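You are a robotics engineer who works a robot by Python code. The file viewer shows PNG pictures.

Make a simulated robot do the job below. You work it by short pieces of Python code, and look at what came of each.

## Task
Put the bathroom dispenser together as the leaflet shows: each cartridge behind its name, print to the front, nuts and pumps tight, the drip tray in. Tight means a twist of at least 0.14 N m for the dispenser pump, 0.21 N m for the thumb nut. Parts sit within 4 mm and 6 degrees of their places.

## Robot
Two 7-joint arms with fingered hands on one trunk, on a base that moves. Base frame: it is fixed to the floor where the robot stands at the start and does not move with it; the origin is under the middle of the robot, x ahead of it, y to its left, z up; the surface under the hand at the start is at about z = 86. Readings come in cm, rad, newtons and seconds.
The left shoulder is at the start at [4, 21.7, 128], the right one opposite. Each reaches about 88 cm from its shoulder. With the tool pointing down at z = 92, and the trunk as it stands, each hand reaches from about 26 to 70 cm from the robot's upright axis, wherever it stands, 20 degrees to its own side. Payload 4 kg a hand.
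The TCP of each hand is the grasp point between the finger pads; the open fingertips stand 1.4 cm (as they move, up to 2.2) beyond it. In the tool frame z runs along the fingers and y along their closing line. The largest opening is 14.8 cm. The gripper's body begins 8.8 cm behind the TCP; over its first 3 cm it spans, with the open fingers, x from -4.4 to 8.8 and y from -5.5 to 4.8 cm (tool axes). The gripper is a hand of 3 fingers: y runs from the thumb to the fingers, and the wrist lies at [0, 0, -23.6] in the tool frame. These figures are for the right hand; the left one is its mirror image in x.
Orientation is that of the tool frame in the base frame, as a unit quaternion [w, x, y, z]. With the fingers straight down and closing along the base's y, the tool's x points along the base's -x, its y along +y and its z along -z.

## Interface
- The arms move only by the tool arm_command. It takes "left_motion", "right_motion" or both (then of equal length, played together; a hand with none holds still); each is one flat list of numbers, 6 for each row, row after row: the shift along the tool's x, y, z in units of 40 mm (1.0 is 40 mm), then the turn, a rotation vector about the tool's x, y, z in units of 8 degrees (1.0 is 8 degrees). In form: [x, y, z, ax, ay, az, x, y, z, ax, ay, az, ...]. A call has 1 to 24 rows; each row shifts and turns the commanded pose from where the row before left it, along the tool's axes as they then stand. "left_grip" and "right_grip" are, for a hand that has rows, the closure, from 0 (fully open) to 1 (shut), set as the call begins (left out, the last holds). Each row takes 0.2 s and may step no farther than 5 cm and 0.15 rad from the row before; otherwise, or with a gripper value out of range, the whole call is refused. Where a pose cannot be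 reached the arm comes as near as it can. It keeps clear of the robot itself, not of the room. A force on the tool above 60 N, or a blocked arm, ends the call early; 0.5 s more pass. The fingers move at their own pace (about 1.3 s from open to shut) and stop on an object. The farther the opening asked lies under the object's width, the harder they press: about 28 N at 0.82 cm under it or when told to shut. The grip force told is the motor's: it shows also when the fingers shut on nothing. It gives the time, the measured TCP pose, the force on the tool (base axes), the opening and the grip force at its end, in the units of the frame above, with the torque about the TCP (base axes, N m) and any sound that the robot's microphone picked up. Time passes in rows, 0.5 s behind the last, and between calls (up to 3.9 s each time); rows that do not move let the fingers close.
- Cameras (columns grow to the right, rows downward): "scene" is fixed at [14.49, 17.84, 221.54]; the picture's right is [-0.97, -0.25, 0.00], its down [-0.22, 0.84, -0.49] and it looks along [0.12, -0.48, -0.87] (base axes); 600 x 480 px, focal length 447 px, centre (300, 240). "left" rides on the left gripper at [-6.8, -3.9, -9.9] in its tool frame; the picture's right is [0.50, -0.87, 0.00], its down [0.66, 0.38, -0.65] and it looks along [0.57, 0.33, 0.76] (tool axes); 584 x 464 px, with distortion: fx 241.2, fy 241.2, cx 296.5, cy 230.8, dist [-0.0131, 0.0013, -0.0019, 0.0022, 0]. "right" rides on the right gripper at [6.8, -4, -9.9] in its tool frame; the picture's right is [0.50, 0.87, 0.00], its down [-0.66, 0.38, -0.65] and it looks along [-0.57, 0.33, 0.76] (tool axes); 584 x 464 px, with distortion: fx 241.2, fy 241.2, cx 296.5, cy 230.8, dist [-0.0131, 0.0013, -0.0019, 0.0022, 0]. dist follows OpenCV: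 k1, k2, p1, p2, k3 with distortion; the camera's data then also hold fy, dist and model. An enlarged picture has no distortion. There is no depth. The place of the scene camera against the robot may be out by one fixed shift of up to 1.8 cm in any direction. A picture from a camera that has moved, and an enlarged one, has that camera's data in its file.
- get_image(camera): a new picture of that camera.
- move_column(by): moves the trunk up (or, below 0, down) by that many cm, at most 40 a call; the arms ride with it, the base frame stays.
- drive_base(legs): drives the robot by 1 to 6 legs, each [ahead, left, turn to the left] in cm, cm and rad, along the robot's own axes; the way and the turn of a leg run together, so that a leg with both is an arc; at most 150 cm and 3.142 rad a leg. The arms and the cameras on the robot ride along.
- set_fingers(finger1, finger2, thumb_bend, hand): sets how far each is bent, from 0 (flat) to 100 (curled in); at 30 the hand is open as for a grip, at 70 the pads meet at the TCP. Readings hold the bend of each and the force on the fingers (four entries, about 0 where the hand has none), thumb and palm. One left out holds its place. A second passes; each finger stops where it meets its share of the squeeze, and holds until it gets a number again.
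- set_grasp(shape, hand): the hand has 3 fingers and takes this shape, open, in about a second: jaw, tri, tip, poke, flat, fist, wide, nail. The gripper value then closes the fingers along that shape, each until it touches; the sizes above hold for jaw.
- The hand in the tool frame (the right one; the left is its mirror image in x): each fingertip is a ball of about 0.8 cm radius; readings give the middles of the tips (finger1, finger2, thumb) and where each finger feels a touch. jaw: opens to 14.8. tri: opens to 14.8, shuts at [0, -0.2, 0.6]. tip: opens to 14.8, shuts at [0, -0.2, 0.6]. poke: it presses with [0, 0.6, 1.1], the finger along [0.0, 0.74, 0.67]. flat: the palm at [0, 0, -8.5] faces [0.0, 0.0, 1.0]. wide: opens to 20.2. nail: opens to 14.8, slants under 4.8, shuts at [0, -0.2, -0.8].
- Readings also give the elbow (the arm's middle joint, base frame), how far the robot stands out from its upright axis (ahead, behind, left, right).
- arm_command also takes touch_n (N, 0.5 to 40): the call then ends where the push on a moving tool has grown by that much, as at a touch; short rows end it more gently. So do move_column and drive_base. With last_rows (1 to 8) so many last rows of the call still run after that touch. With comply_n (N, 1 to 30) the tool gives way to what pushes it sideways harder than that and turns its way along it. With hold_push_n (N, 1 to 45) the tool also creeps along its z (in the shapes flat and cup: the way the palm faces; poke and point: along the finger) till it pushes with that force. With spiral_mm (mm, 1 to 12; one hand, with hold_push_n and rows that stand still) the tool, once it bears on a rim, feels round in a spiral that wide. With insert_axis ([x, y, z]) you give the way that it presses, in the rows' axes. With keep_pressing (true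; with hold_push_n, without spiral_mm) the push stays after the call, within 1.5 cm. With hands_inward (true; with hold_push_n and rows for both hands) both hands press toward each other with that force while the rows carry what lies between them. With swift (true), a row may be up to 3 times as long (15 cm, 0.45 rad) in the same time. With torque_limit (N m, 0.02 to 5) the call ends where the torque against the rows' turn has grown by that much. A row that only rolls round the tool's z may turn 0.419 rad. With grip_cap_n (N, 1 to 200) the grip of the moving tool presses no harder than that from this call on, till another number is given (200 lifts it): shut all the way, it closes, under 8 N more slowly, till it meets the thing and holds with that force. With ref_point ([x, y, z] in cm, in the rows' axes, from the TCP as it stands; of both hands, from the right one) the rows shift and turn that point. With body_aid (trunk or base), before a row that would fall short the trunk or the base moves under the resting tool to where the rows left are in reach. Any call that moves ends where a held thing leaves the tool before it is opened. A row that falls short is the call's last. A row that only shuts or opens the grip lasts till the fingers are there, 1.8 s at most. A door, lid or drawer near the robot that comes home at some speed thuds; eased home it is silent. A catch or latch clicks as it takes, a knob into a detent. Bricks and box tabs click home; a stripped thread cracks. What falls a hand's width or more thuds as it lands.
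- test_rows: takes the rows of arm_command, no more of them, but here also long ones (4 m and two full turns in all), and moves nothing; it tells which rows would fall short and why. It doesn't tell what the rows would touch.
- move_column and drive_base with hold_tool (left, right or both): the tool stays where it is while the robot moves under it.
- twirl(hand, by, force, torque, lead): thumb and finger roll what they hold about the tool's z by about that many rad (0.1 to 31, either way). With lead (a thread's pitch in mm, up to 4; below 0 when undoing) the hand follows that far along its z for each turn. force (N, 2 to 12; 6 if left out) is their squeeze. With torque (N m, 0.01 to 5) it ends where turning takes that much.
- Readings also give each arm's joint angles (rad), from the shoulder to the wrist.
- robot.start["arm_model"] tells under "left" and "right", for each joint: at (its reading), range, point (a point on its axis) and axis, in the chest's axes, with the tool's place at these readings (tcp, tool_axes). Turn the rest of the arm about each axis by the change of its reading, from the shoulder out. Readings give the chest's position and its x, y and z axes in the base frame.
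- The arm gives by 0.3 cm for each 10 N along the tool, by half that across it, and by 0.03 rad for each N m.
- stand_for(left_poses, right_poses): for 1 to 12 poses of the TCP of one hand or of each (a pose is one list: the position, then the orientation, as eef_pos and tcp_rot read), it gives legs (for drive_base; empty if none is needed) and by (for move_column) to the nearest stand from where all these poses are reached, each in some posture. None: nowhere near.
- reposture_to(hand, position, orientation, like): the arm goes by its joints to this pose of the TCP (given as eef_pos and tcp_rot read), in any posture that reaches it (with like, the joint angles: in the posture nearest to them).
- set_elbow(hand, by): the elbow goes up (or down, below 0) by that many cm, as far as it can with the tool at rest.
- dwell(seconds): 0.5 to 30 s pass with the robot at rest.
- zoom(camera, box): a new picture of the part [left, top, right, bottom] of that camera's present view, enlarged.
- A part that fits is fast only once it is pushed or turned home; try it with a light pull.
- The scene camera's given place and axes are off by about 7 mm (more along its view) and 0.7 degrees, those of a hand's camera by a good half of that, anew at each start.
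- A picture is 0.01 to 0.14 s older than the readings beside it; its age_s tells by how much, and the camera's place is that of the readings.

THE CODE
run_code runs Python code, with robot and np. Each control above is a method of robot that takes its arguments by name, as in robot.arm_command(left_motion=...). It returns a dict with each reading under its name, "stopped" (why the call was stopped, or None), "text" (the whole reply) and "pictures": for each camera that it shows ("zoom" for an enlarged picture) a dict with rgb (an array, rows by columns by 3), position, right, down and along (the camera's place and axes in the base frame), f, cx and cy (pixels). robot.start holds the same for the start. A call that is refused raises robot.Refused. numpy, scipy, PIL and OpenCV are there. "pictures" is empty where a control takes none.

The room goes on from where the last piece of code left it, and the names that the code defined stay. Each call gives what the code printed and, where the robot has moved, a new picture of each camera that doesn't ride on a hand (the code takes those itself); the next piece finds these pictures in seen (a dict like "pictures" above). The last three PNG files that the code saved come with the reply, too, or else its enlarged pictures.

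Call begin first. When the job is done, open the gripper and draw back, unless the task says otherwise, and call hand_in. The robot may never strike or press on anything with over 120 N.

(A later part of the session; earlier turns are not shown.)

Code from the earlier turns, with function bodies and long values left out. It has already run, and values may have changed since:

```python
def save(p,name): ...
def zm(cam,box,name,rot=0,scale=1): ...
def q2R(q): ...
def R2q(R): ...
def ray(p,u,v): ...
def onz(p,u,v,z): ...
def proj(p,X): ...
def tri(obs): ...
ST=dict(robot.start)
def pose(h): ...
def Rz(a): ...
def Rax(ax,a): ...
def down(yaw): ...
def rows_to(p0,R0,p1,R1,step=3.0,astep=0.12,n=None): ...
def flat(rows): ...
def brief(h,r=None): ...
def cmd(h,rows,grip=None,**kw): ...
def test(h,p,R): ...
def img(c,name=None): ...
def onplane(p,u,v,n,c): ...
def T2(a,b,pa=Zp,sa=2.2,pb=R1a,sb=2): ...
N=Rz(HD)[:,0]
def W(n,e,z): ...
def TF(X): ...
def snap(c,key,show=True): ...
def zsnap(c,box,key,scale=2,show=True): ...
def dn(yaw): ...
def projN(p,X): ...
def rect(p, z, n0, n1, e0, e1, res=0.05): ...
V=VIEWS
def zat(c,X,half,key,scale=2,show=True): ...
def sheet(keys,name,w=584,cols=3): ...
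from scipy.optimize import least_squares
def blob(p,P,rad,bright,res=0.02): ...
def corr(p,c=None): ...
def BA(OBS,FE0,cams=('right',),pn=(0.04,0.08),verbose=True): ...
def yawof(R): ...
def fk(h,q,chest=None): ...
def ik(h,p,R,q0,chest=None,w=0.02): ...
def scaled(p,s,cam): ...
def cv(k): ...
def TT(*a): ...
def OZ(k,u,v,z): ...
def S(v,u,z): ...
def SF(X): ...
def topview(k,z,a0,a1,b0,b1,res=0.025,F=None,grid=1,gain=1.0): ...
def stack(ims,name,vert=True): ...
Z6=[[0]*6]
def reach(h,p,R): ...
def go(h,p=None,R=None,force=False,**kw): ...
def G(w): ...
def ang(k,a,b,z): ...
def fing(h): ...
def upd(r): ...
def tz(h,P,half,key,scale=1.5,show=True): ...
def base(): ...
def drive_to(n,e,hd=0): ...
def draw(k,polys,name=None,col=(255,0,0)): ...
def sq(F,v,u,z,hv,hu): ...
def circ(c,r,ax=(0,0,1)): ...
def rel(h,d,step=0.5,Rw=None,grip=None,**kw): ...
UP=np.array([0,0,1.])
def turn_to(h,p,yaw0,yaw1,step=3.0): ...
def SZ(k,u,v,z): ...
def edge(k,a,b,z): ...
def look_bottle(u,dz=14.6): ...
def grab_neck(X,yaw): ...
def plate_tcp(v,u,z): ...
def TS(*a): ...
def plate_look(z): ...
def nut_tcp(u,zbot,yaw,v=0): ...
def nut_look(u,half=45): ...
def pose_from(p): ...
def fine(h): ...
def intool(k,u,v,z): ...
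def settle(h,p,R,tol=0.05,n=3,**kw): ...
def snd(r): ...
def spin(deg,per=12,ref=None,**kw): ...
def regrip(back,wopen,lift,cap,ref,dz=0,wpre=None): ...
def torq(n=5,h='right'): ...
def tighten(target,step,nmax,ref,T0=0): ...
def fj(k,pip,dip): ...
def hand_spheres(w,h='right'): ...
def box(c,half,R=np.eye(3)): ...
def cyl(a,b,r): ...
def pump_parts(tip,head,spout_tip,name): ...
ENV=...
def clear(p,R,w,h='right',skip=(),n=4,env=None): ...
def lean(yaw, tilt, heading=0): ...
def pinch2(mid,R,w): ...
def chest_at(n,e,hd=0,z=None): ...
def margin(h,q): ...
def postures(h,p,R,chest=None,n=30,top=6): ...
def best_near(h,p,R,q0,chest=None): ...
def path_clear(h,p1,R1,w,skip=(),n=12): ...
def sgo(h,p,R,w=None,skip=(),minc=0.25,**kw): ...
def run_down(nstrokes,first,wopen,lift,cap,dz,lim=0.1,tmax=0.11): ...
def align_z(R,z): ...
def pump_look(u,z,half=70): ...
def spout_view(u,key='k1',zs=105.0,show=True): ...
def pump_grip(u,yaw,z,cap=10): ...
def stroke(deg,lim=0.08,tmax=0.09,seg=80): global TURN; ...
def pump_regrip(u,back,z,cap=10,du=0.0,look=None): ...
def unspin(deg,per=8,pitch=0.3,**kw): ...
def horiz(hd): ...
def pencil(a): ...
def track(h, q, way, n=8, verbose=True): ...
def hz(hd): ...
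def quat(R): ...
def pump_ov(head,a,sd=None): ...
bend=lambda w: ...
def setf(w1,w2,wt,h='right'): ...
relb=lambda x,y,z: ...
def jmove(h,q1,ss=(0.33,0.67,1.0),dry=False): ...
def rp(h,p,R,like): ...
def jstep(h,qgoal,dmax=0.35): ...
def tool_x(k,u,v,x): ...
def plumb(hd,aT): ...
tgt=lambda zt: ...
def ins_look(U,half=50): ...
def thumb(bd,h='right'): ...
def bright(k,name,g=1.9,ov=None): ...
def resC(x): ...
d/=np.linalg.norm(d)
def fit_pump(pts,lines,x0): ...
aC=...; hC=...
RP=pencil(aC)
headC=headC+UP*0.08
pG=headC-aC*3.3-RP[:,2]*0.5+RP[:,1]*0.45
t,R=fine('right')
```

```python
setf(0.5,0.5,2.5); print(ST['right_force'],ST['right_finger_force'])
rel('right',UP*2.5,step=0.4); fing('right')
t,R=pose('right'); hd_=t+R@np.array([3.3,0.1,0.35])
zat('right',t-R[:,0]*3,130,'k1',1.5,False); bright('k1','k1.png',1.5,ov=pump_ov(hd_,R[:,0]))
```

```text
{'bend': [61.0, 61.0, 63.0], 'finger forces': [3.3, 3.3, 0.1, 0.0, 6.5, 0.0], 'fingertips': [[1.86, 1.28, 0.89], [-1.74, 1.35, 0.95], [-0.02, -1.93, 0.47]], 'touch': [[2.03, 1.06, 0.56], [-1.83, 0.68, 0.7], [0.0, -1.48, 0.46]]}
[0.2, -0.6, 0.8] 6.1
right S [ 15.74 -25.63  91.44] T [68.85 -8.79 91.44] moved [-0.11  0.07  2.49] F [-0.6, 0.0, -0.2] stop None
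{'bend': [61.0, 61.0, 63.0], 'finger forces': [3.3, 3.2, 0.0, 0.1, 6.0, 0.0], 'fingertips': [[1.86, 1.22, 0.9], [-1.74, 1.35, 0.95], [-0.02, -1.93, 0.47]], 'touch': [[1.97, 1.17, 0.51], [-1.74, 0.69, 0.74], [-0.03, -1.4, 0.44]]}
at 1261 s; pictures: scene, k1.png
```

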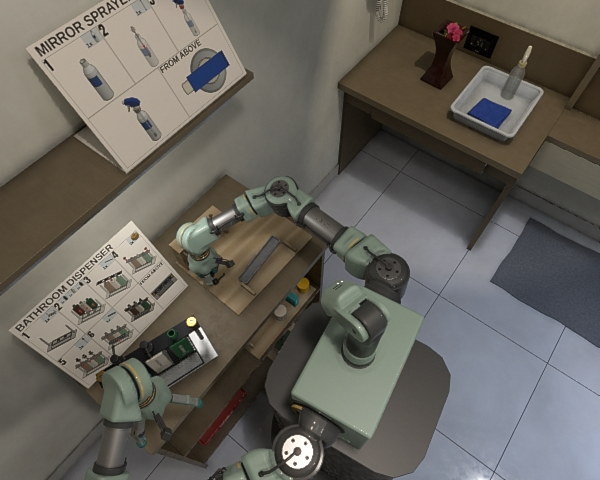

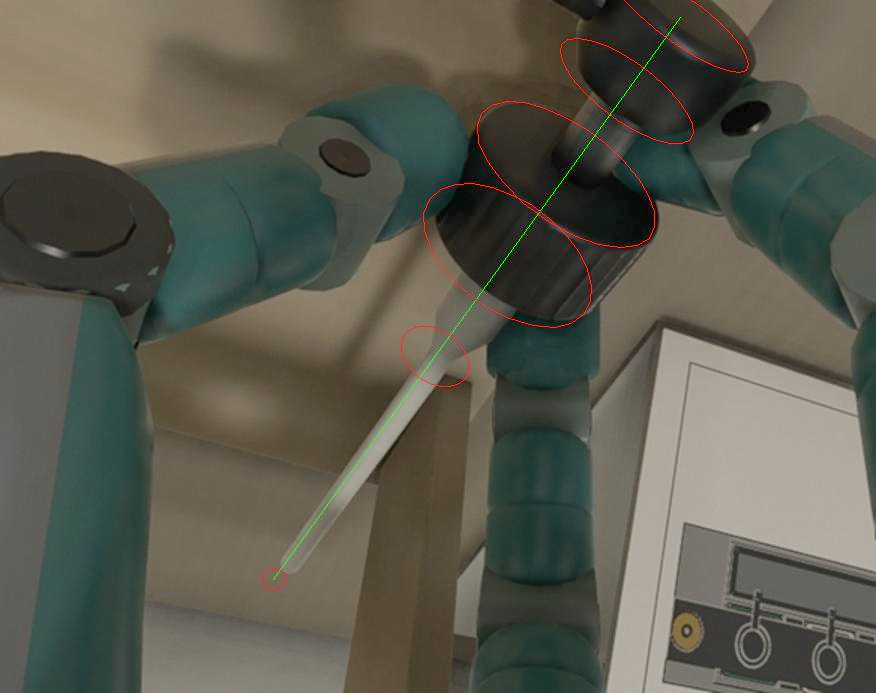

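```python
r=rel('right',aC*np.array([1,1,0])*9.5+UP*1.5,step=1.0,touch_n=3); assert not r['stopped']
for k in list(ENV):
    if k.startswith('C'): del ENV[k]
rel('right',UP*10,step=2.0)
go('right',W(60,-18,113),dn(-30),step=2.0); fing('right'); print(ST['right_joint angles'])
drive_to(-4,-12,5)
print(TF(pose('right')[0]),TF(pose('left')[0]))
for goal in ([1.62,0.55,-1.4,1.78,2.4,-0.76,0.6],[1.1,0.43,-1.15,1.9,2.2,0.9,-0.4]):
    for i in range(7):
        if jstep('right',goal,0.38): break
fing('right')
```

```text
right S [  6.38 -27.72  92.78] T [59.3  -7.84 92.78] moved [-8.44  4.56  1.34] F [0.1, -0.5, -1.1] stop None
right S [  6.43 -27.68 102.88] T [ 59.36  -7.82 102.88] moved [ 0.07  0.   10.1 ] F [0.7, -0.3, -0.1] stop None
right p [ 48.3  -39.74 112.79] z [ 0.01 -0.   -1.  ] y [0.79 0.61 0.  ] F [-0.4, -1.1, 0.3] T [0.01, 0.01, -0.01] w 2.2 gf 5.6 stop None
   err [-0.11  0.02 -0.21] deg 0.37
{'bend': [61.0, 61.0, 63.0], 'finger forces': [3.4, 3.2, 0.1, 0.2, 5.9, 0.1], 'fingertips': [[1.86, 1.22, 0.9], [-1.74, 1.35, 0.95], [-0.02, -1.93, 0.47]], 'touch': [[2.03, 1.15, 0.52], [-1.79, 0.64, 0.69], [-0.01, -1.45, 0.46]]}
[2.073, 0.698, -1.939, 1.843, 2.454, -1.737, 0.677]
base [ -4.56 -11.78   5.11] None [53.6, 27.6, 58.4, 50.3]
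[ 44.5  -27.67 112.81] [ 30.72  19.22 112.98]
[ 1.89  0.64 -1.72  1.81  2.44 -1.37  0.65] [ 43.15 -14.04 113.98] tip [ 53.29 -20.77 110.02] None False
[ 1.72  0.58 -1.52  1.8   2.4  -0.99  0.63] [ 42.34  -3.08 119.25] tip [ 50.97  -8.12 111.25] None False
[ 1.61  0.55 -1.39  1.78  2.4  -0.77  0.6 ] [ 42.51   1.41 124.16] tip [ 49.92  -1.67 114.19] None False
[ 1.45  0.51 -1.26  1.81  2.24 -0.44  0.49] [ 44.31   4.13 128.04] tip [ 51.58   3.63 117.51] None False
[ 1.33  0.48 -1.2   1.83  2.08 -0.09  0.39] [ 47.33   4.07 131.51] tip [ 54.61   5.48 121.08] None False
[ 1.3   0.48 -1.26  1.86  2.02  0.37  0.19] [ 50.81   1.84 133.64] tip [ 58.17   4.29 123.46] None False
[ 1.24  0.47 -1.29  1.89  2.1   0.79 -0.13] [ 55.75  -2.42 132.09] tip [ 62.58  -0.41 121.45] None False
[ 1.2   0.46 -1.29  1.9   2.14  0.99 -0.3 ] [ 58.62  -5.06 129.35] tip [ 64.59  -3.8  118.1 ] None False
{'bend': [62.0, 62.0, 63.0], 'finger forces': [2.6, 2.8, 0.0, 0.0, 4.9, 0.0], 'fingertips': [[1.7, 1.29, 0.92], [-1.74, 1.35, 0.95], [0.03, -1.94, 0.34]], 'touch': [[1.89, 1.24, 0.54], [-1.72, 0.66, 0.56], [-0.01, -1.28, 0.41]]}
at 1284 s; pictures: scene
```

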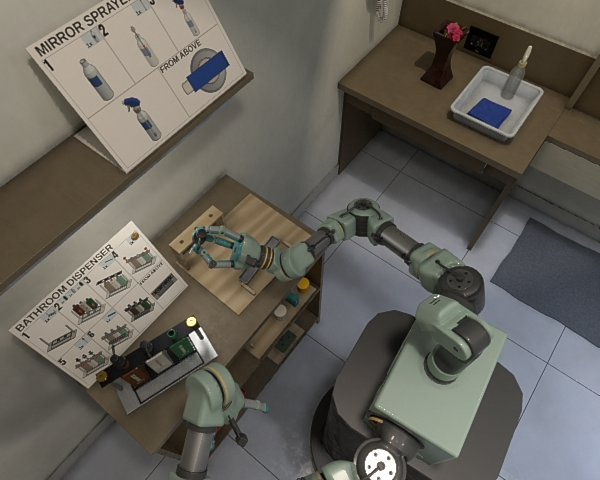

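```python
go('right',W(59,-11,122),horiz(10),step=2.0); print(ST['right_joint angles']); fing('right')
t,R=pose('right'); hd_=t+R@np.array([3.3,0.1,0.35])
zat('right',t-R[:,0]*3,130,'k1',1.5,False); bright('k1','k1.png',1.5,ov=pump_ov(hd_,R[:,0]))
zat('scene',t-R[:,0]*4,45,'k2',1.5,False); bright('k2','k2.png',1.5,ov=pump_ov(hd_,R[:,0]))
```

```text
right p [ 50.01 -33.08 121.84] z [ 0.86 -0.52  0.  ] y [-0.52 -0.86 -0.  ] F [0.4, 0.2, 0.5] T [-0.01, 0.01, 0.02] w 2.03 gf 5.4 stop None
   err [-0.17 -0.16 -0.16] deg 0.08
[1.175, 0.194, -1.192, 1.932, 1.911, 2.288, -1.243]
{'bend': [62.0, 62.0, 63.0], 'finger forces': [2.6, 2.8, 0.0, 0.0, 4.7, 0.0], 'fingertips': [[1.7, 1.29, 0.92], [-1.74, 1.35, 0.95], [0.03, -1.94, 0.34]], 'touch': [[1.87, 1.26, 0.68], [-1.6, 0.86, 0.63], [0.0, -1.25, 0.42]]}
at 1286 s; pictures: scene, k1.png, k2.png
```

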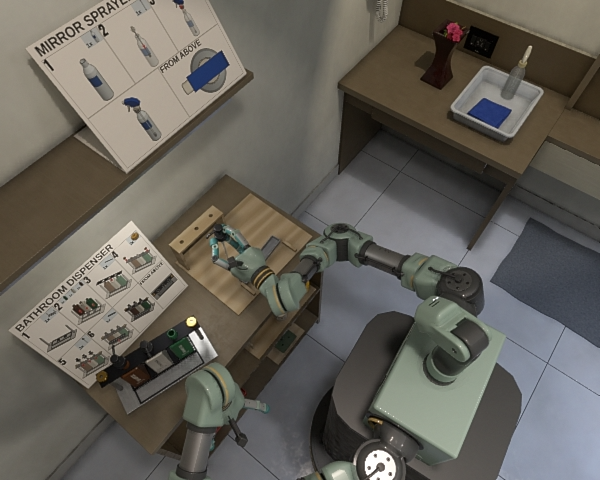

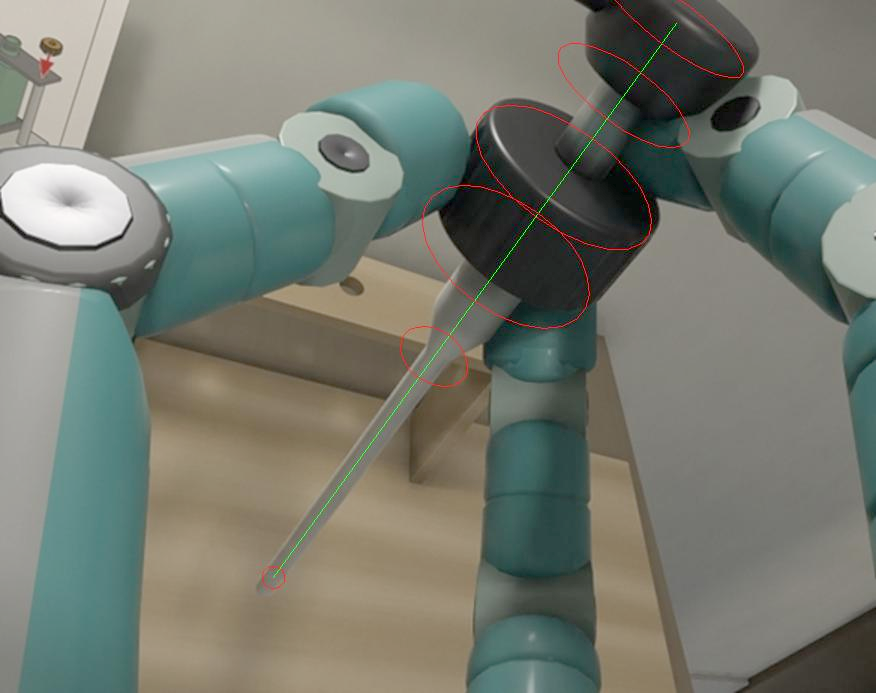

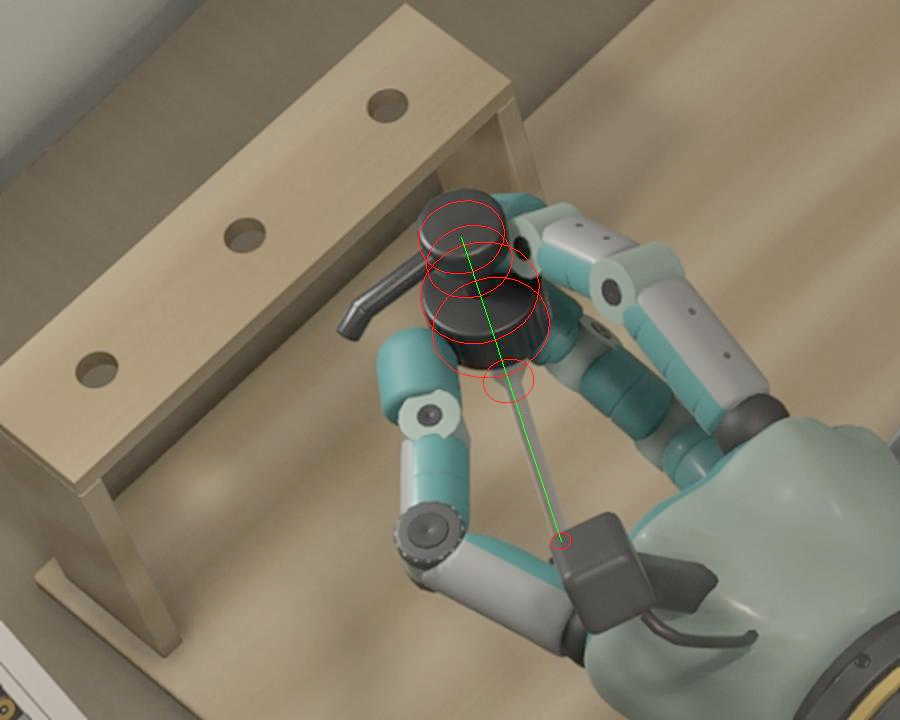

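```python
drive_to(-4,14,7)
t,R=pose('right'); print(TF(t),SF(t),TF(pose('left')[0]),TF(np.array(ST['left_elbow']))); fing('right')
U=-7.4
hd_=t+R@np.array([3.35,0.25,0.55])
ov=pump_ov(hd_,R[:,0])+[(circ(S(0,U,102.1),0.9),(0,255,255))]
zat('right',t-R[:,0]*4,130,'k1',1.5,False); bright('k1','k1.png',1.5,ov=ov)
zat('scene',t-R[:,0]*8,50,'k2',1.5,False); bright('k2','k2.png',1.5,ov=ov)
```

```text
base [-4.8  13.39  7.23] None [65.4, 27.6, 58.3, 32.6]
[ 58.91  16.46 122.09] [ -1.61  -4.77 122.09] [ 29.38  45.88 113.2 ] [ 14.35  67.61 126.99]
{'bend': [62.0, 62.0, 63.0], 'finger forces': [2.5, 2.8, 0.0, 0.1, 4.8, 0.0], 'fingertips': [[1.7, 1.29, 0.92], [-1.74, 1.35, 0.95], [0.03, -1.94, 0.34]], 'touch': [[1.82, 1.2, 0.55], [-1.71, 0.65, 0.63], [-0.04, -1.32, 0.39]]}
at 1289 s; pictures: scene, k1.png, k2.png
```

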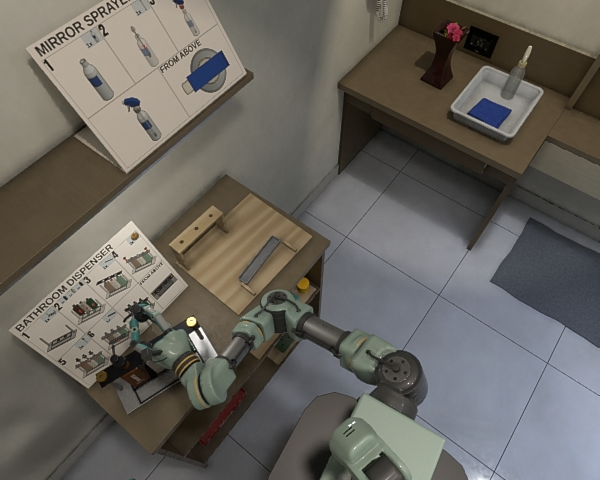

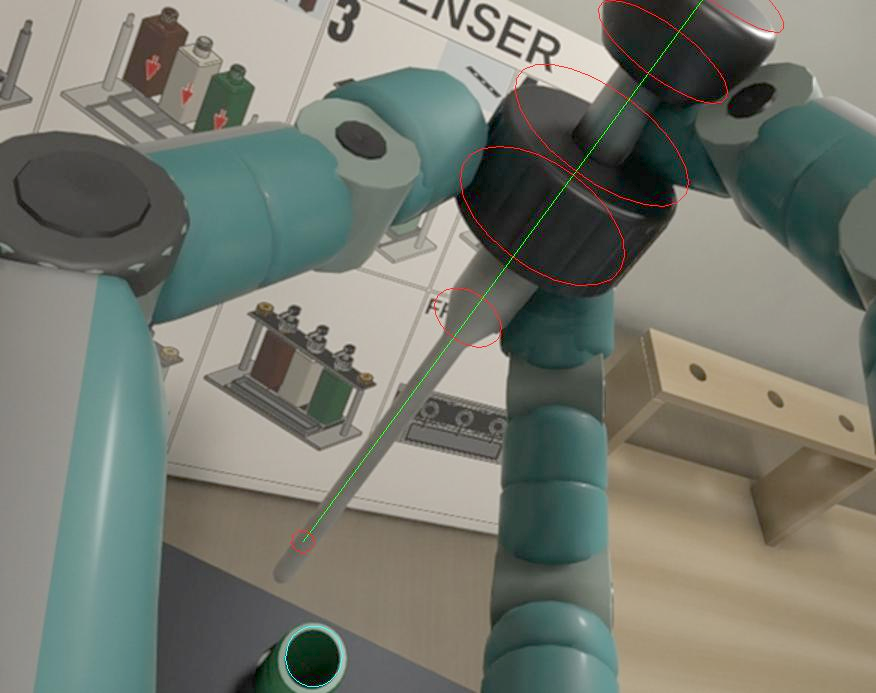

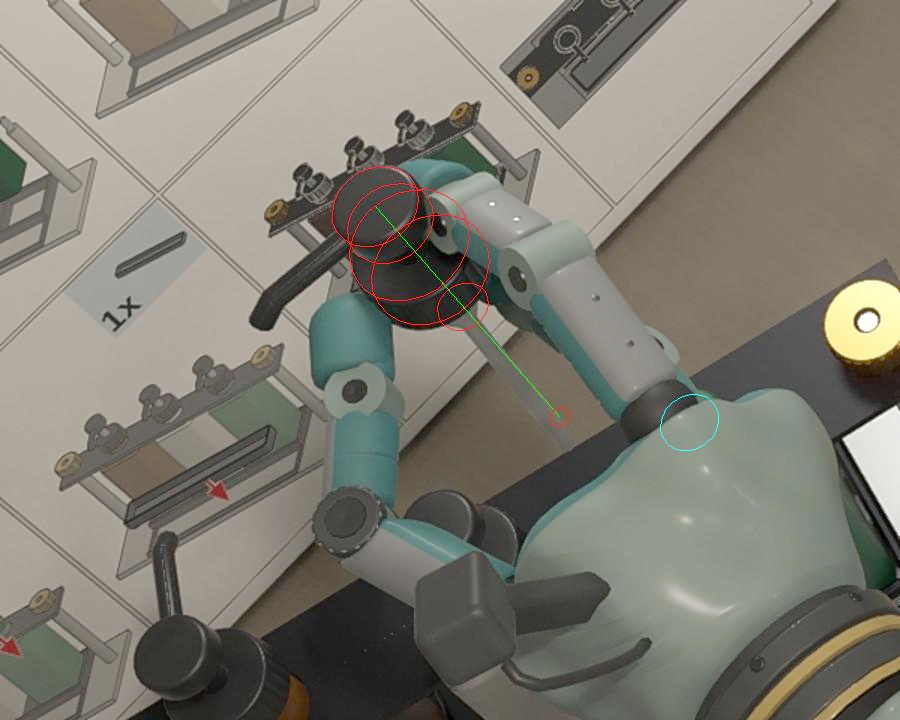

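```python
t,R=pose_from(V['k1'])
X,er=TT(('k1',284,575),('k2',566,443)); print(R.T@(W(*X)-t),er)
tipT=tool_x('k1',284,575,-12.8); print(tipT)
colT=tool_x('k1',594,150,1.15); print(colT); colT=np.array([1.15,0.22,0.45])
aT=(colT-tipT)/np.linalg.norm(colT-tipT); print(aT)
Ri=plumb(6,aT)
tgt=lambda zt: S(0,U,zt)-Ri@tipT
print(clear(tgt(92.7),Ri,[2.6,2.6,2.4],n=4)); print(clear(tgt(92.8)+Ri[:,1]*1.5,Ri,[3.2,3.2,7.4],n=4))
sgo('right',tgt(107),Ri,w=2.6,step=1.5)
sgo('right',tgt(103.2),Ri,w=2.6,step=1.0,touch_n=2)
settle('right',tgt(103.2),Ri)
print(ST['right_joint angles'])
ins_look(U)
```

```text
[-12.02  -0.14  -0.46] [0.08 0.08]
[-12.8    0.01  -0.17]
[1.15 0.22 0.41]
[1.   0.01 0.04]
[(-0.11, 'neck-7.4', 'f1_0'), (0.72, 'plate', 'f1_1'), (0.96, 'bottles', 'f1_1'), (1.73, 'Aspout2', 'f2_2')]
[(0.55, 'nut-13.5', 'f1_1'), (0.58, 'plate', 'f1_1'), (1.11, 'neck-7.4', 'f1_0tip'), (1.43, 'bottles', 'f1_1')]
clear (12.69, 'neck-7.4', 'f1_2', 1.0)
right p [ 59.96 -10.19 119.61] z [ 0.82 -0.57  0.04] y [-0.57 -0.82  0.01] F [0.0, 0.3, 0.2] T [0.01, 0.02, -0.01] w 2.03 gf 5.2 stop None
   err [-0.02  0.01 -0.18] deg 0.04
clear (9.09, 'neck-7.4', 'f1_2', 1.0)
right p [ 60.12 -10.22 116.07] z [ 0.82 -0.57  0.04] y [-0.57 -0.82  0.01] F [0.4, -0.1, -0.2] T [-0.01, -0.01, 0.02] w 2.03 gf 5.5 stop None
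   err [ 0.14 -0.02  0.08] deg 0.04
settled 3 T [ 59.31  13.74 115.96] S [ -0.37  -7.23 115.96] err [ 0.04 -0.02 -0.03] deg 0.16 None
[1.066, 0.227, -1.267, 1.873, 1.74, 2.293, -1.166]
tip [  0.03  -7.42 103.17] axis 0.0014511848648992968 0.0022326805587299355
at 1295 s; pictures: scene, k1.png, k2.png
```

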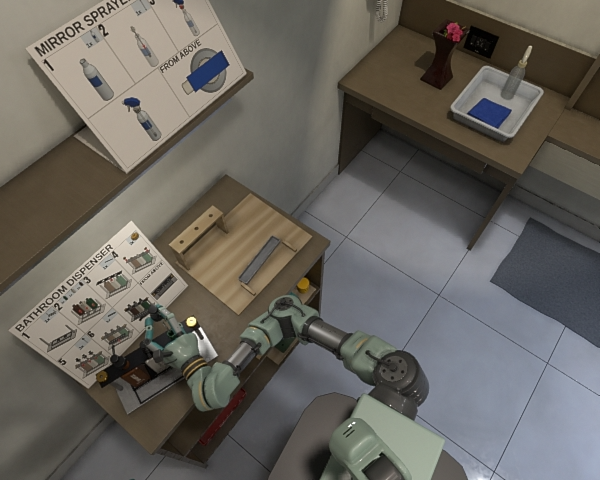

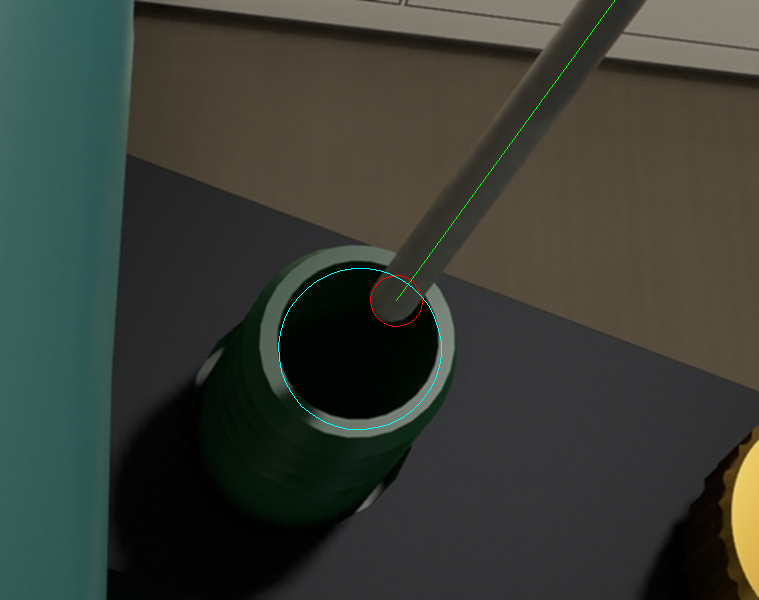

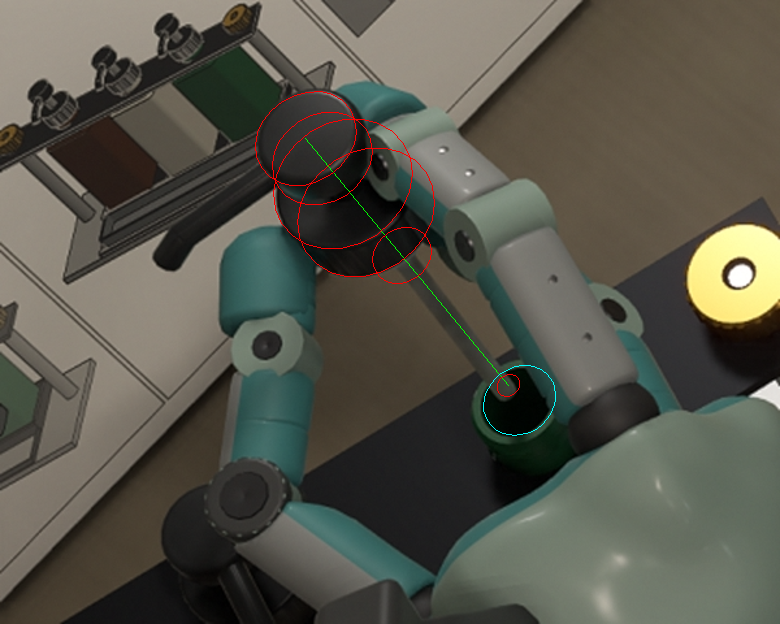

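```python
r=go('right',tgt(100.5),Ri,step=0.4,touch_n=1.5); assert not r['stopped']
r=go('right',tgt(94.2),Ri,step=0.6,touch_n=1.5); assert not r['stopped']
r=go('right',tgt(92.7),Ri,step=0.25,touch_n=1.5)
print(ST['right_joint angles'],torq(2)); fing('right')
ins_look(U,90)
```

```text
right p [ 59.86 -10.28 113.26] z [ 0.82 -0.57  0.04] y [-0.57 -0.82  0.01] F [0.3, 0.8, -0.1] T [-0.02, 0.03, -0.01] w 2.03 gf 4.9 stop None
   err [-0.12 -0.08 -0.03] deg 0.14
right p [ 60.08 -10.07 107.06] z [ 0.82 -0.57  0.04] y [-0.57 -0.82  0.02] F [0.2, -0.8, -0.2] T [0.02, -0.01, -0.02] w 2.03 gf 5.0 stop None
   err [0.1  0.13 0.07] deg 0.10
right p [ 59.92 -10.06 105.53] z [ 0.82 -0.57  0.04] y [-0.57 -0.82  0.01] F [-1.2, 0.1, -0.4] T [0.01, -0.01, -0.02] w 2.03 gf 5.4 stop None
   err [-0.06  0.14  0.04] deg 0.35
[0.941, 0.236, -1.401, 1.716, 1.726, 2.159, -0.852] (array([-0.01,  0.02, -0.02]), array([-0.05, -0.02, -0.28]))
{'bend': [62.0, 62.0, 63.0], 'finger forces': [2.6, 2.8, 0.1, 0.0, 4.8, 0.0], 'fingertips': [[1.7, 1.29, 0.92], [-1.74, 1.35, 0.95], [0.03, -1.94, 0.34]], 'touch': [[1.94, 1.25, 0.57], [-1.77, 0.67, 0.55], [-0.06, -1.27, 0.35]]}
tip [-0.22 -7.3  92.73] axis 0.007219825272285212 -0.003543325131151892
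at 1303 s; pictures: scene, k1.png, k2.png
```

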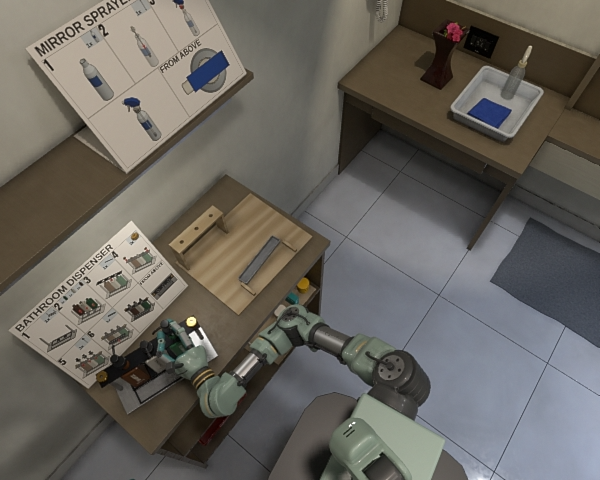

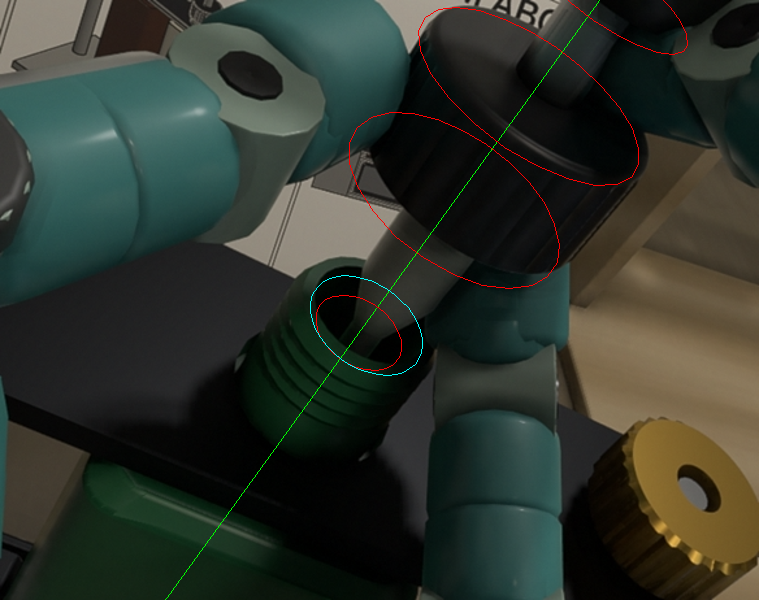

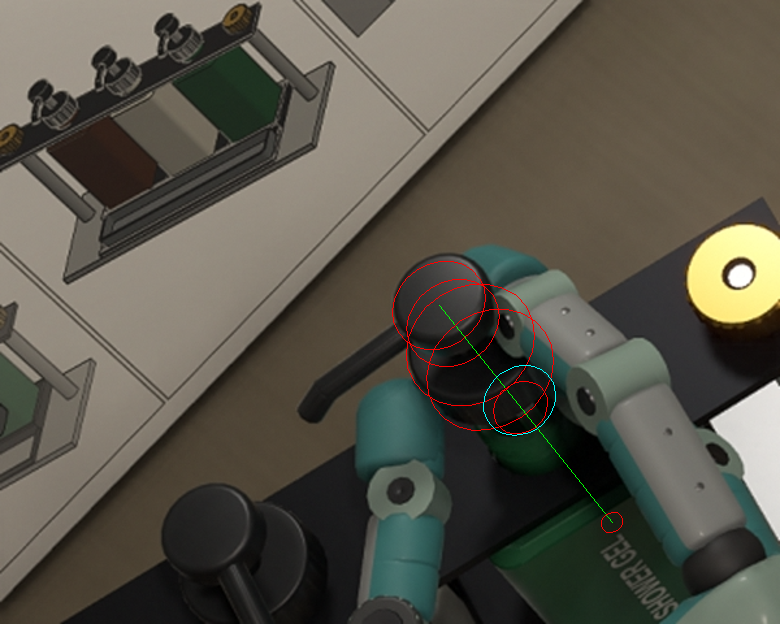

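```python
r=upd(robot.set_fingers(finger1=61,finger2=60.8,thumb_bend=60,hand='right')); fing('right'); print(snd(r))
r=cmd('right',[[0,0.15/4,0,0,0,0]]*3); print(ST['right_force'],snd(r))
thumb(57)
r=cmd('right',[[0,0.15/4,0,0,0,0]]*3); print(ST['right_force'],snd(r))
zat('right',S(0,U,104),90,'k3',1.0,True)
thumb(55)
r=cmd('right',[[0,0.15/4,0,0,0,0]]*3); print(ST['right_force'],snd(r))
fing('right'); print(SF(pose('right')[0]))
zat('right',S(0,U,104),90,'k1',1.3,True); zat('scene',S(0,U,105),35,'k2',1.3,True)
```

```text
{'bend': [62.0, 60.0, 59.0], 'finger forces': [0.1, 0.1, 0.0, 0.0, 0.2, 0.0], 'fingertips': [[1.7, 1.29, 0.92], [-1.93, 1.37, 0.9], [0.06, -2.49, 0.36]]}
[]
[0.3, -0.1, -0.2] []
{'bend': [62.0, 61.0, 56.0], 'finger forces': [0.0, 0.2, 0.0, 0.0, 0.0, 0.1], 'fingertips': [[1.7, 1.13, 0.85], [-1.93, 1.37, 0.9], [-0.04, -3.12, 0.51]]}
[]
[-0.6, -0.1, -0.4] []
{'bend': [62.0, 60.0, 55.0], 'finger forces': [0.1, 0.2, 0.0, 0.0, 0.3, 0.0], 'fingertips': [[1.7, 1.13, 0.85], [-2.02, 1.44, 0.88], [0.07, -3.62, 0.58]]}
[]
[-0.6, -0.5, -0.8] []
{'bend': [62.0, 60.0, 55.0], 'finger forces': [0.0, 0.1, 0.1, 0.0, 0.2, 0.1], 'fingertips': [[1.7, 1.13, 0.85], [-2.02, 1.44, 0.88], [0.07, -3.62, 0.58]]}
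[ -0.38  -8.71 105.37]
at 1309 s; pictures: scene, k3.png, k1.png, k2.png
```

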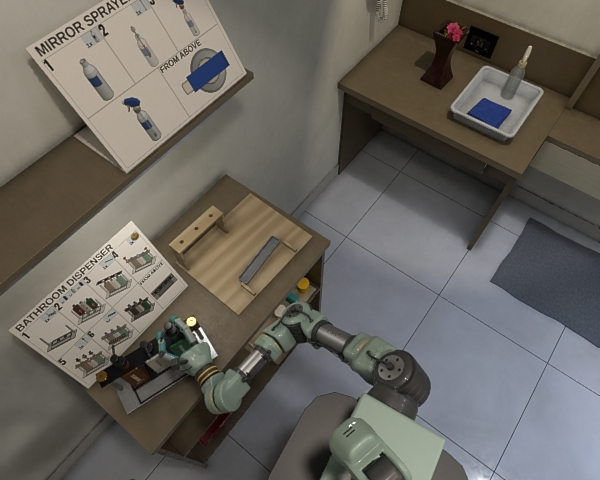

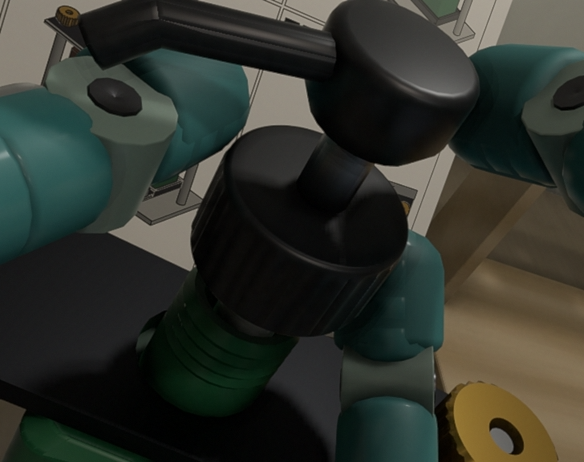

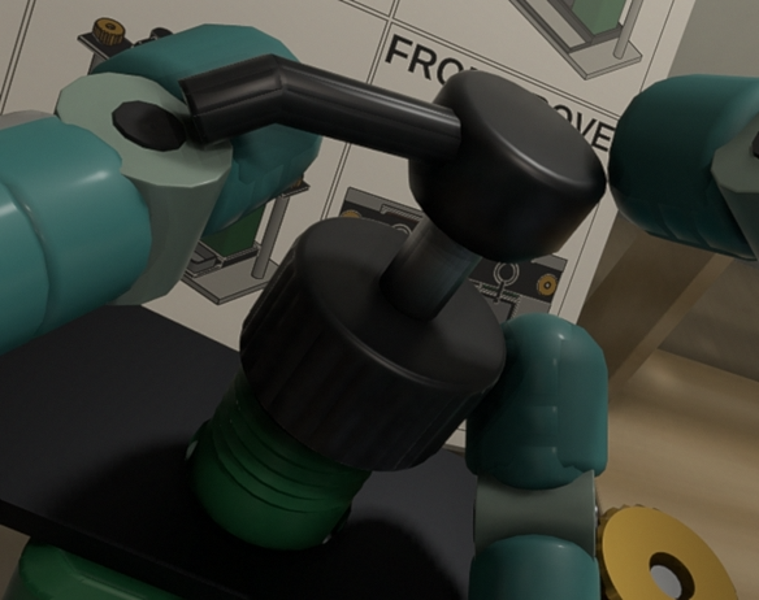

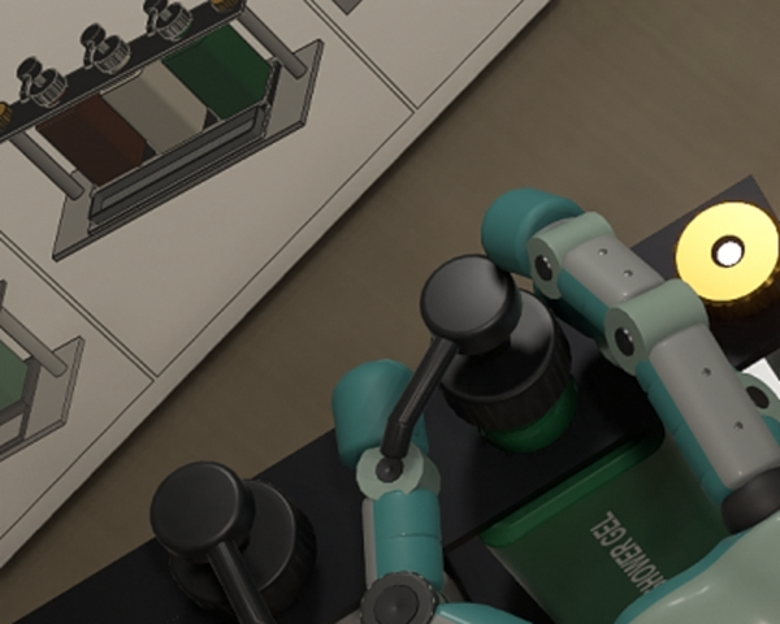

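```python
t,R=pose('right'); print(clear(t,R,[2.8,3.3,8.0],n=4))
thumb(52); thumb(49)
zat('right',S(0,U,104),90,'k3',1.0,True)
r=cmd('right',[[0.04/4,0,-0.4/4,0,0,0]]*12,touch_n=2); print(r['stopped'],ST['right_force'],snd(r))
print(SF(pose('right')[0]))
zat('right',S(0,U,104),75,'k1',1.3,True); zat('scene',S(0,U,105),35,'k2',1.3,True)
```

```text
[(0.39, 'plate', 'f1_1'), (0.54, 'nut-13.5', 'f1_1'), (0.95, 'neck-7.4', 'f1_0tip'), (1.25, 'bottles', 'f1_1')]
{'bend': [62.0, 60.0, 52.0], 'finger forces': [0.0, 0.1, 0.0, 0.0, 0.2, 0.1], 'fingertips': [[1.7, 1.13, 0.85], [-2.02, 1.44, 0.88], [-0.09, -4.24, 0.58]]}
[]
{'bend': [61.0, 59.0, 49.0], 'finger forces': [0.0, 0.0, 0.0, 0.1, 0.0, 0.1], 'fingertips': [[2.19, 1.25, 0.69], [-2.28, 1.42, 0.72], [-0.02, -4.67, 0.59]]}
[]
None [0.4, 1.1, 0.1] []
[ -5.11  -9.13 105.81]
at 1314 s; pictures: scene, k3.png, k1.png, k2.png
```

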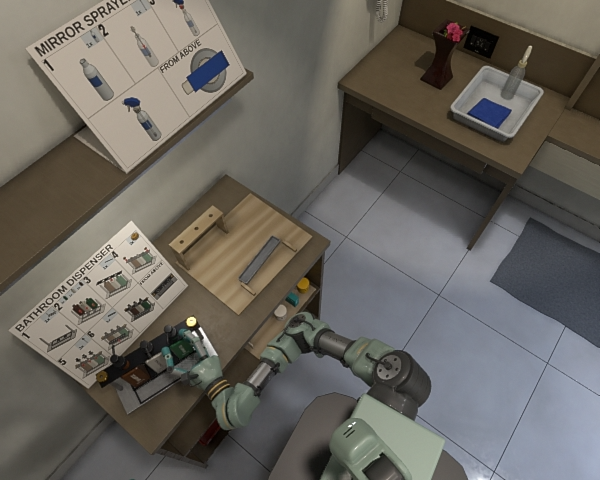

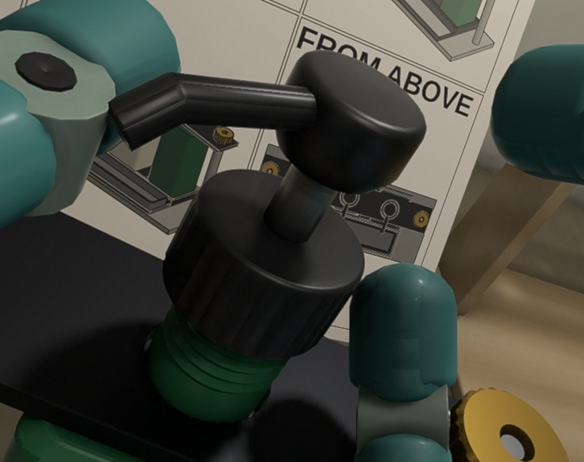

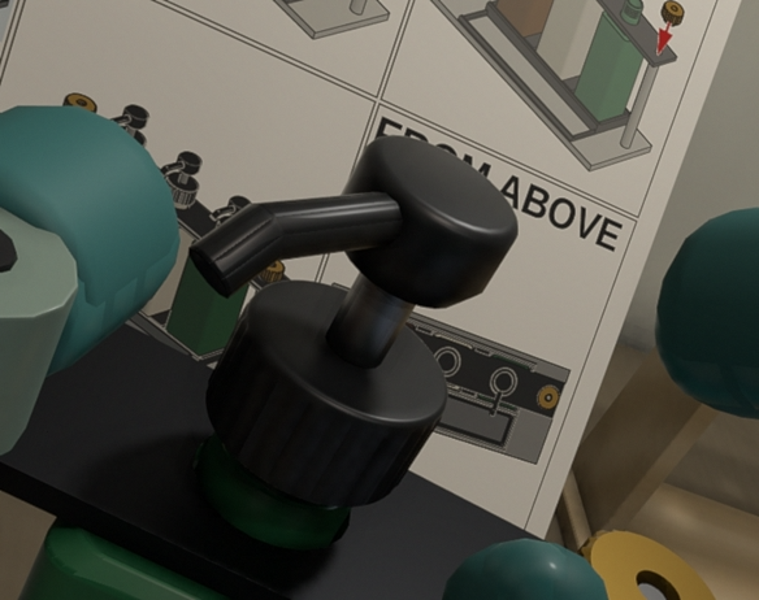

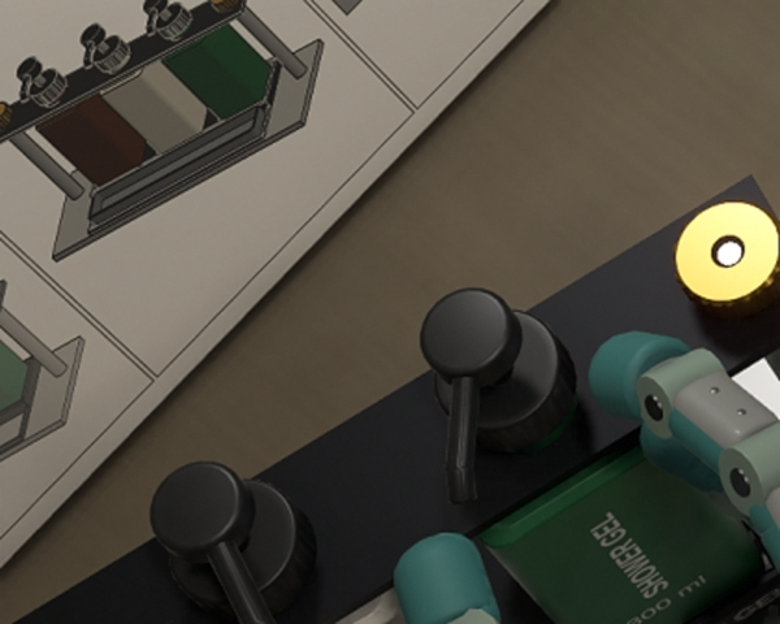

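```python
ENV.update(pump_parts(S(0,-7.4,105.6-16.1),S(0,-7.4,105.6),S(-3.3,-5.1,105.4),'C'))
r=cmd('right',[[0.3/4,0,-0.7/4,0,0,0]]*4); print(SF(pose('right')[0]))
rel('right',UP*13,step=2.5)
cmd('right',Z6*2,G(4.3))
b=base()
print(ST['right_joint angles'],TF(pose('right')[0]))
for goal in ([1.25,0.48,-1.29,1.89,2.1,0.7,-0.06],[1.46,0.52,-1.3,1.81,2.3,-0.6,0.3],[1.7,0.6,-1.5,1.8,2.4,-1.6,0.3]):
    for i in range(7):
        if jstep('right',goal,0.45): break
print(yawof(pose('right')[1]))
```

```text
[ -7.99  -9.37 106.86]
right S [ -7.85  -9.42 119.69] T [ 51.53  14.   119.69] moved [ 0.08 -0.13 12.83] F [-0.4, 0.3, -1.0] stop None
[0.859, 0.066, -1.035, 2.128, 1.4, 2.403, -1.677] [ 51.54  13.98 119.69]
[ 1.11  0.23 -1.26  2.07  1.54  2.18 -1.26] [ 53.29  15.41 127.43] tip [ 58.08  14.75 115.58] None False
[ 1.28  0.33 -1.44  2.01  1.68  1.91 -0.88] [ 54.3   17.97 131.85] tip [ 61.57  17.67 121.32] None False
[ 1.4   0.4  -1.55  1.97  1.82  1.61 -0.53] [ 54.79  20.99 133.63] tip [ 62.91  21.56 123.75] None False
[ 1.49  0.44 -1.65  1.93  1.91  1.35 -0.22] [ 55.02  23.82 133.37] tip [ 62.91  25.33 123.4 ] None False
[ 1.54  0.48 -1.69  1.9   1.95  1.12  0.04] [ 54.72  25.7  132.24] tip [ 61.79  27.87 121.79] None False
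[ 1.56  0.5  -1.72  1.89  1.95  1.03  0.16] [ 54.5   25.93 131.44] tip [ 61.07  28.33 120.72] None False
[ 1.66  0.49 -1.78  1.86  1.93  0.73  0.33] [ 51.47  30.2  130.46] tip [ 58.65  31.39 119.93] None False
[ 1.75  0.48 -1.84  1.84  1.86  0.46  0.53] [ 48.59  32.54 128.13] tip [ 56.22  32.44 117.85] None False
[ 1.77  0.48 -1.8   1.83  1.56  0.18  0.93] [ 46.4   33.21 125.67] tip [ 54.55  32.12 115.86] None False
[ 1.97  0.43 -2.06  1.82  1.19  0.3   1.31] [ 45.36  32.49 123.57] tip [ 53.98  30.51 114.33] None False
[ 1.82  0.46 -1.84  1.82  1.39  0.02  1.14] [ 46.75  33.64 123.03] tip [ 55.45  30.85 114.07] None False
[ 2.01  0.39 -2.1   1.82  1.29  0.25  1.24] [ 45.82  33.07 122.49] tip [ 54.65  30.2  113.69] None False
[ 1.97  0.39 -2.04  1.81  1.38  0.16  1.17] [ 46.    34.01 122.39] tip [ 54.83  30.91 113.66] None False
[ 2.15  0.31 -2.28  1.8   1.36  0.12  1.23] [ 48.63  30.81 118.21] tip [ 58.13  25.2  111.73] None False
[ 2.24  0.22 -2.42  1.81  1.42  0.05  1.19] [ 50.    28.62 115.3 ] tip [ 59.78  21.58 110.99] None False
[ 2.32  0.11 -2.55  1.81  0.97  0.07  1.64] [ 49.91  27.07 112.81] tip [ 59.99  19.68 110.05] None False
[ 2.27  0.12 -2.48  1.8   1.   -0.14  1.65] [ 51.93  27.36 112.33] tip [ 61.87  19.39 111.03] None False
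[ 2.32  0.04 -2.55  1.8   1.04 -0.16  1.64] [ 52.49  26.13 111.75] tip [ 62.28  17.89 111.64] None False
[ 2.32  0.01 -2.55  1.8   1.26 -0.2   1.44] [ 52.08  25.81 110.56] tip [ 61.85  17.56 111.07] None False
[ 2.32 -0.01 -2.56  1.8   1.71 -0.21  0.98] [ 50.35  25.5  109.22] tip [ 60.51  17.74 109.87] None False
-35.35554147383776
at 1350 s; pictures: scene
```

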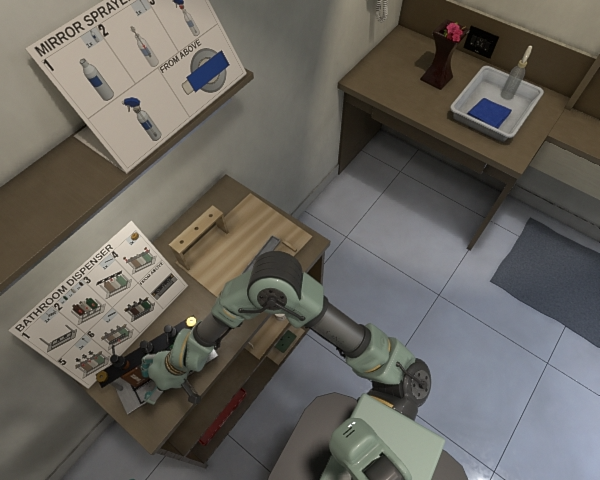

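```python
t,R=pose('right'); print(clear(t,R,4.3),ST['right_force'],TF(np.array(ST['right_elbow'])))
rel('right',UP*4-N*3,step=2); print(ST['right_joint angles'])
pt=W(44,12,113)
q1,e=best_near('right',pt,dn(330),[1.9,0.5,-1.75,1.7,2.35,-1.7,0.5]); print(q1,e,margin('right',q1).min())
jmove('right',q1,np.linspace(0,1,6),dry=True)
ok=rp('right',pt,dn(330),q1)
```

```text
[(6.94, 'Aspout2', 'f1_0tip'), (7.23, 'Aspout', 'f1_0tip'), (8.71, 'Ahead', 'f1_0'), (9.25, 'Cspout2', 'f1_1')] [-0.2, -0.4, 0.5] [ 29.89  -1.19 148.26]
right S [-15.37   0.28 113.04] T [ 47.43  25.57 113.04] moved [-2.67  1.2   3.82] F [-0.5, -0.3, -0.7] stop None
[2.354, 0.101, -2.374, 1.892, 1.73, -0.44, 1.063]
[ 1.9   0.42 -1.68  1.7   2.47 -1.89  0.94] 0.00046278186695527667 0.390373038864845
0.0 [ 46.8   25.71 113.43] tip [ 56.97  17.96 114.19] wrist [ 37.82  15.82 132.85] elbow [ 29.35  -4.83 149.67]
0.2 [ 46.85  24.21 112.65] tip [ 56.66  16.05 113.64] wrist [ 38.37  16.51 133.26] elbow [ 31.4   -6.67 147.22]
0.4 [ 46.3   21.98 112.17] tip [ 56.01  13.71 113.23] wrist [ 39.26  16.53 134.  ] elbow [ 33.12  -8.59 144.6 ]
0.6 [ 45.41  19.15 112.09] tip [ 55.33  11.12 113.03] wrist [ 40.53  15.8  134.9 ] elbow [ 34.49 -10.59 141.85]
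0.8 [ 44.52  15.8  112.41] tip [ 54.95   8.39 113.  ] wrist [ 42.13  14.29 135.81] elbow [ 35.47 -12.65 139.02]
1.0 [ 44.  12. 113.] tip [ 55.09   5.6  113.  ] wrist [ 44.    12.   136.57] elbow [ 36.06 -14.79 136.16]
ok None [] [1.932, 0.415, -1.712, 1.716, 2.487, -1.857, 0.941] [ 43.99  12.1  112.94] elbow [ 36.08 -15.03 137.04]
at 1354 s; pictures: scene
```

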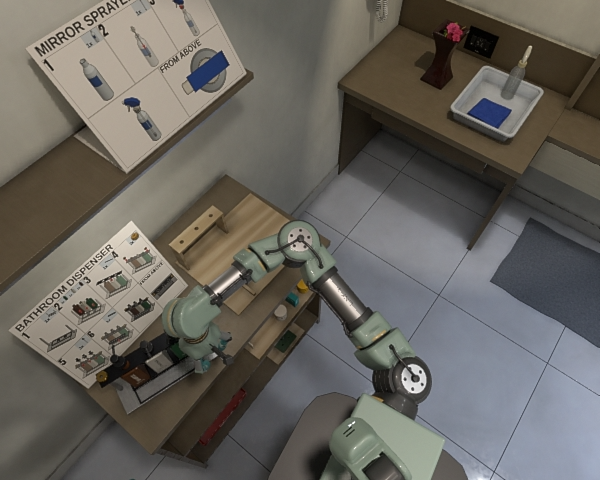

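```python
for u,nm in ((-7.4,'C'),(7.4,'B')):
  for w,z in ((3.1,102.3),(3.1,102.9),(4.3,102.3),(4.3,103.5),(4.3,105),(4.3,106.5),(3.9,102.3),(3.9,104.5)):
    worst=min((clear(S(0,u,z),dn(y),w,skip=(nm,'neck%g'%u),n=1)[0]+(y,) for y in range(0,360,10)))
    print(u,w,z,worst)
b=base()
go('left',relb(42,21,113),dn(190),step=3); print(ST['stands out'])
drive_to(9.5,7.5,8)
print(TF(pose('right')[0]),TF(pose('left')[0]),ST['right_joint angles'])
```

```text
-7.4 3.1 102.3 (0.41, 'Ahead', 'f0_2', 280)
-7.4 3.1 102.9 (0.61, 'Ahead', 'f0_1', 280)
-7.4 4.3 102.3 (0.08, 'Ahead', 'f0_1', 280)
-7.4 4.3 103.5 (0.47, 'Ahead', 'f0_1', 280)
-7.4 4.3 105 (1.0, 'Ahead', 'f0_1', 280)
-7.4 4.3 106.5 (1.76, 'Ahead', 'f0_1', 280)
-7.4 3.9 102.3 (0.2, 'Ahead', 'f0_1', 280)
-7.4 3.9 104.5 (0.96, 'Ahead', 'f0_1', 280)
7.4 3.1 102.3 (0.41, 'Ahead', 'f0_2', 100)
7.4 3.1 102.9 (0.61, 'Ahead', 'f0_1', 100)
7.4 4.3 102.3 (0.08, 'Ahead', 'f0_1', 100)
7.4 4.3 103.5 (0.47, 'Ahead', 'f0_1', 100)
7.4 4.3 105 (1.0, 'Ahead', 'f0_1', 100)
7.4 4.3 106.5 (1.76, 'Ahead', 'f0_1', 100)
7.4 3.9 102.3 (0.2, 'Ahead', 'f0_1', 100)
7.4 3.9 104.5 (0.96, 'Ahead', 'f0_1', 100)
left p [ 46.54  23.24 113.09] z [ 0.  0. -1.] y [-0.22 -0.98 -0.  ] F [-0.4, 0.3, 0.8] T [0.0, -0.05, 0.02] w 14.81 gf 0.1 stop None
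   err [-0.28 -0.01  0.09] deg 0.27
[54.8, 27.6, 52.5, 40.0]
base [9.58 7.86 8.38] None [54.8, 27.6, 52.6, 40.0]
[ 58.24   6.85 113.01] [ 47.8   34.22 113.  ] [1.934, 0.417, -1.712, 1.719, 2.485, -1.855, 0.942]
at 1358 s; pictures: scene
```

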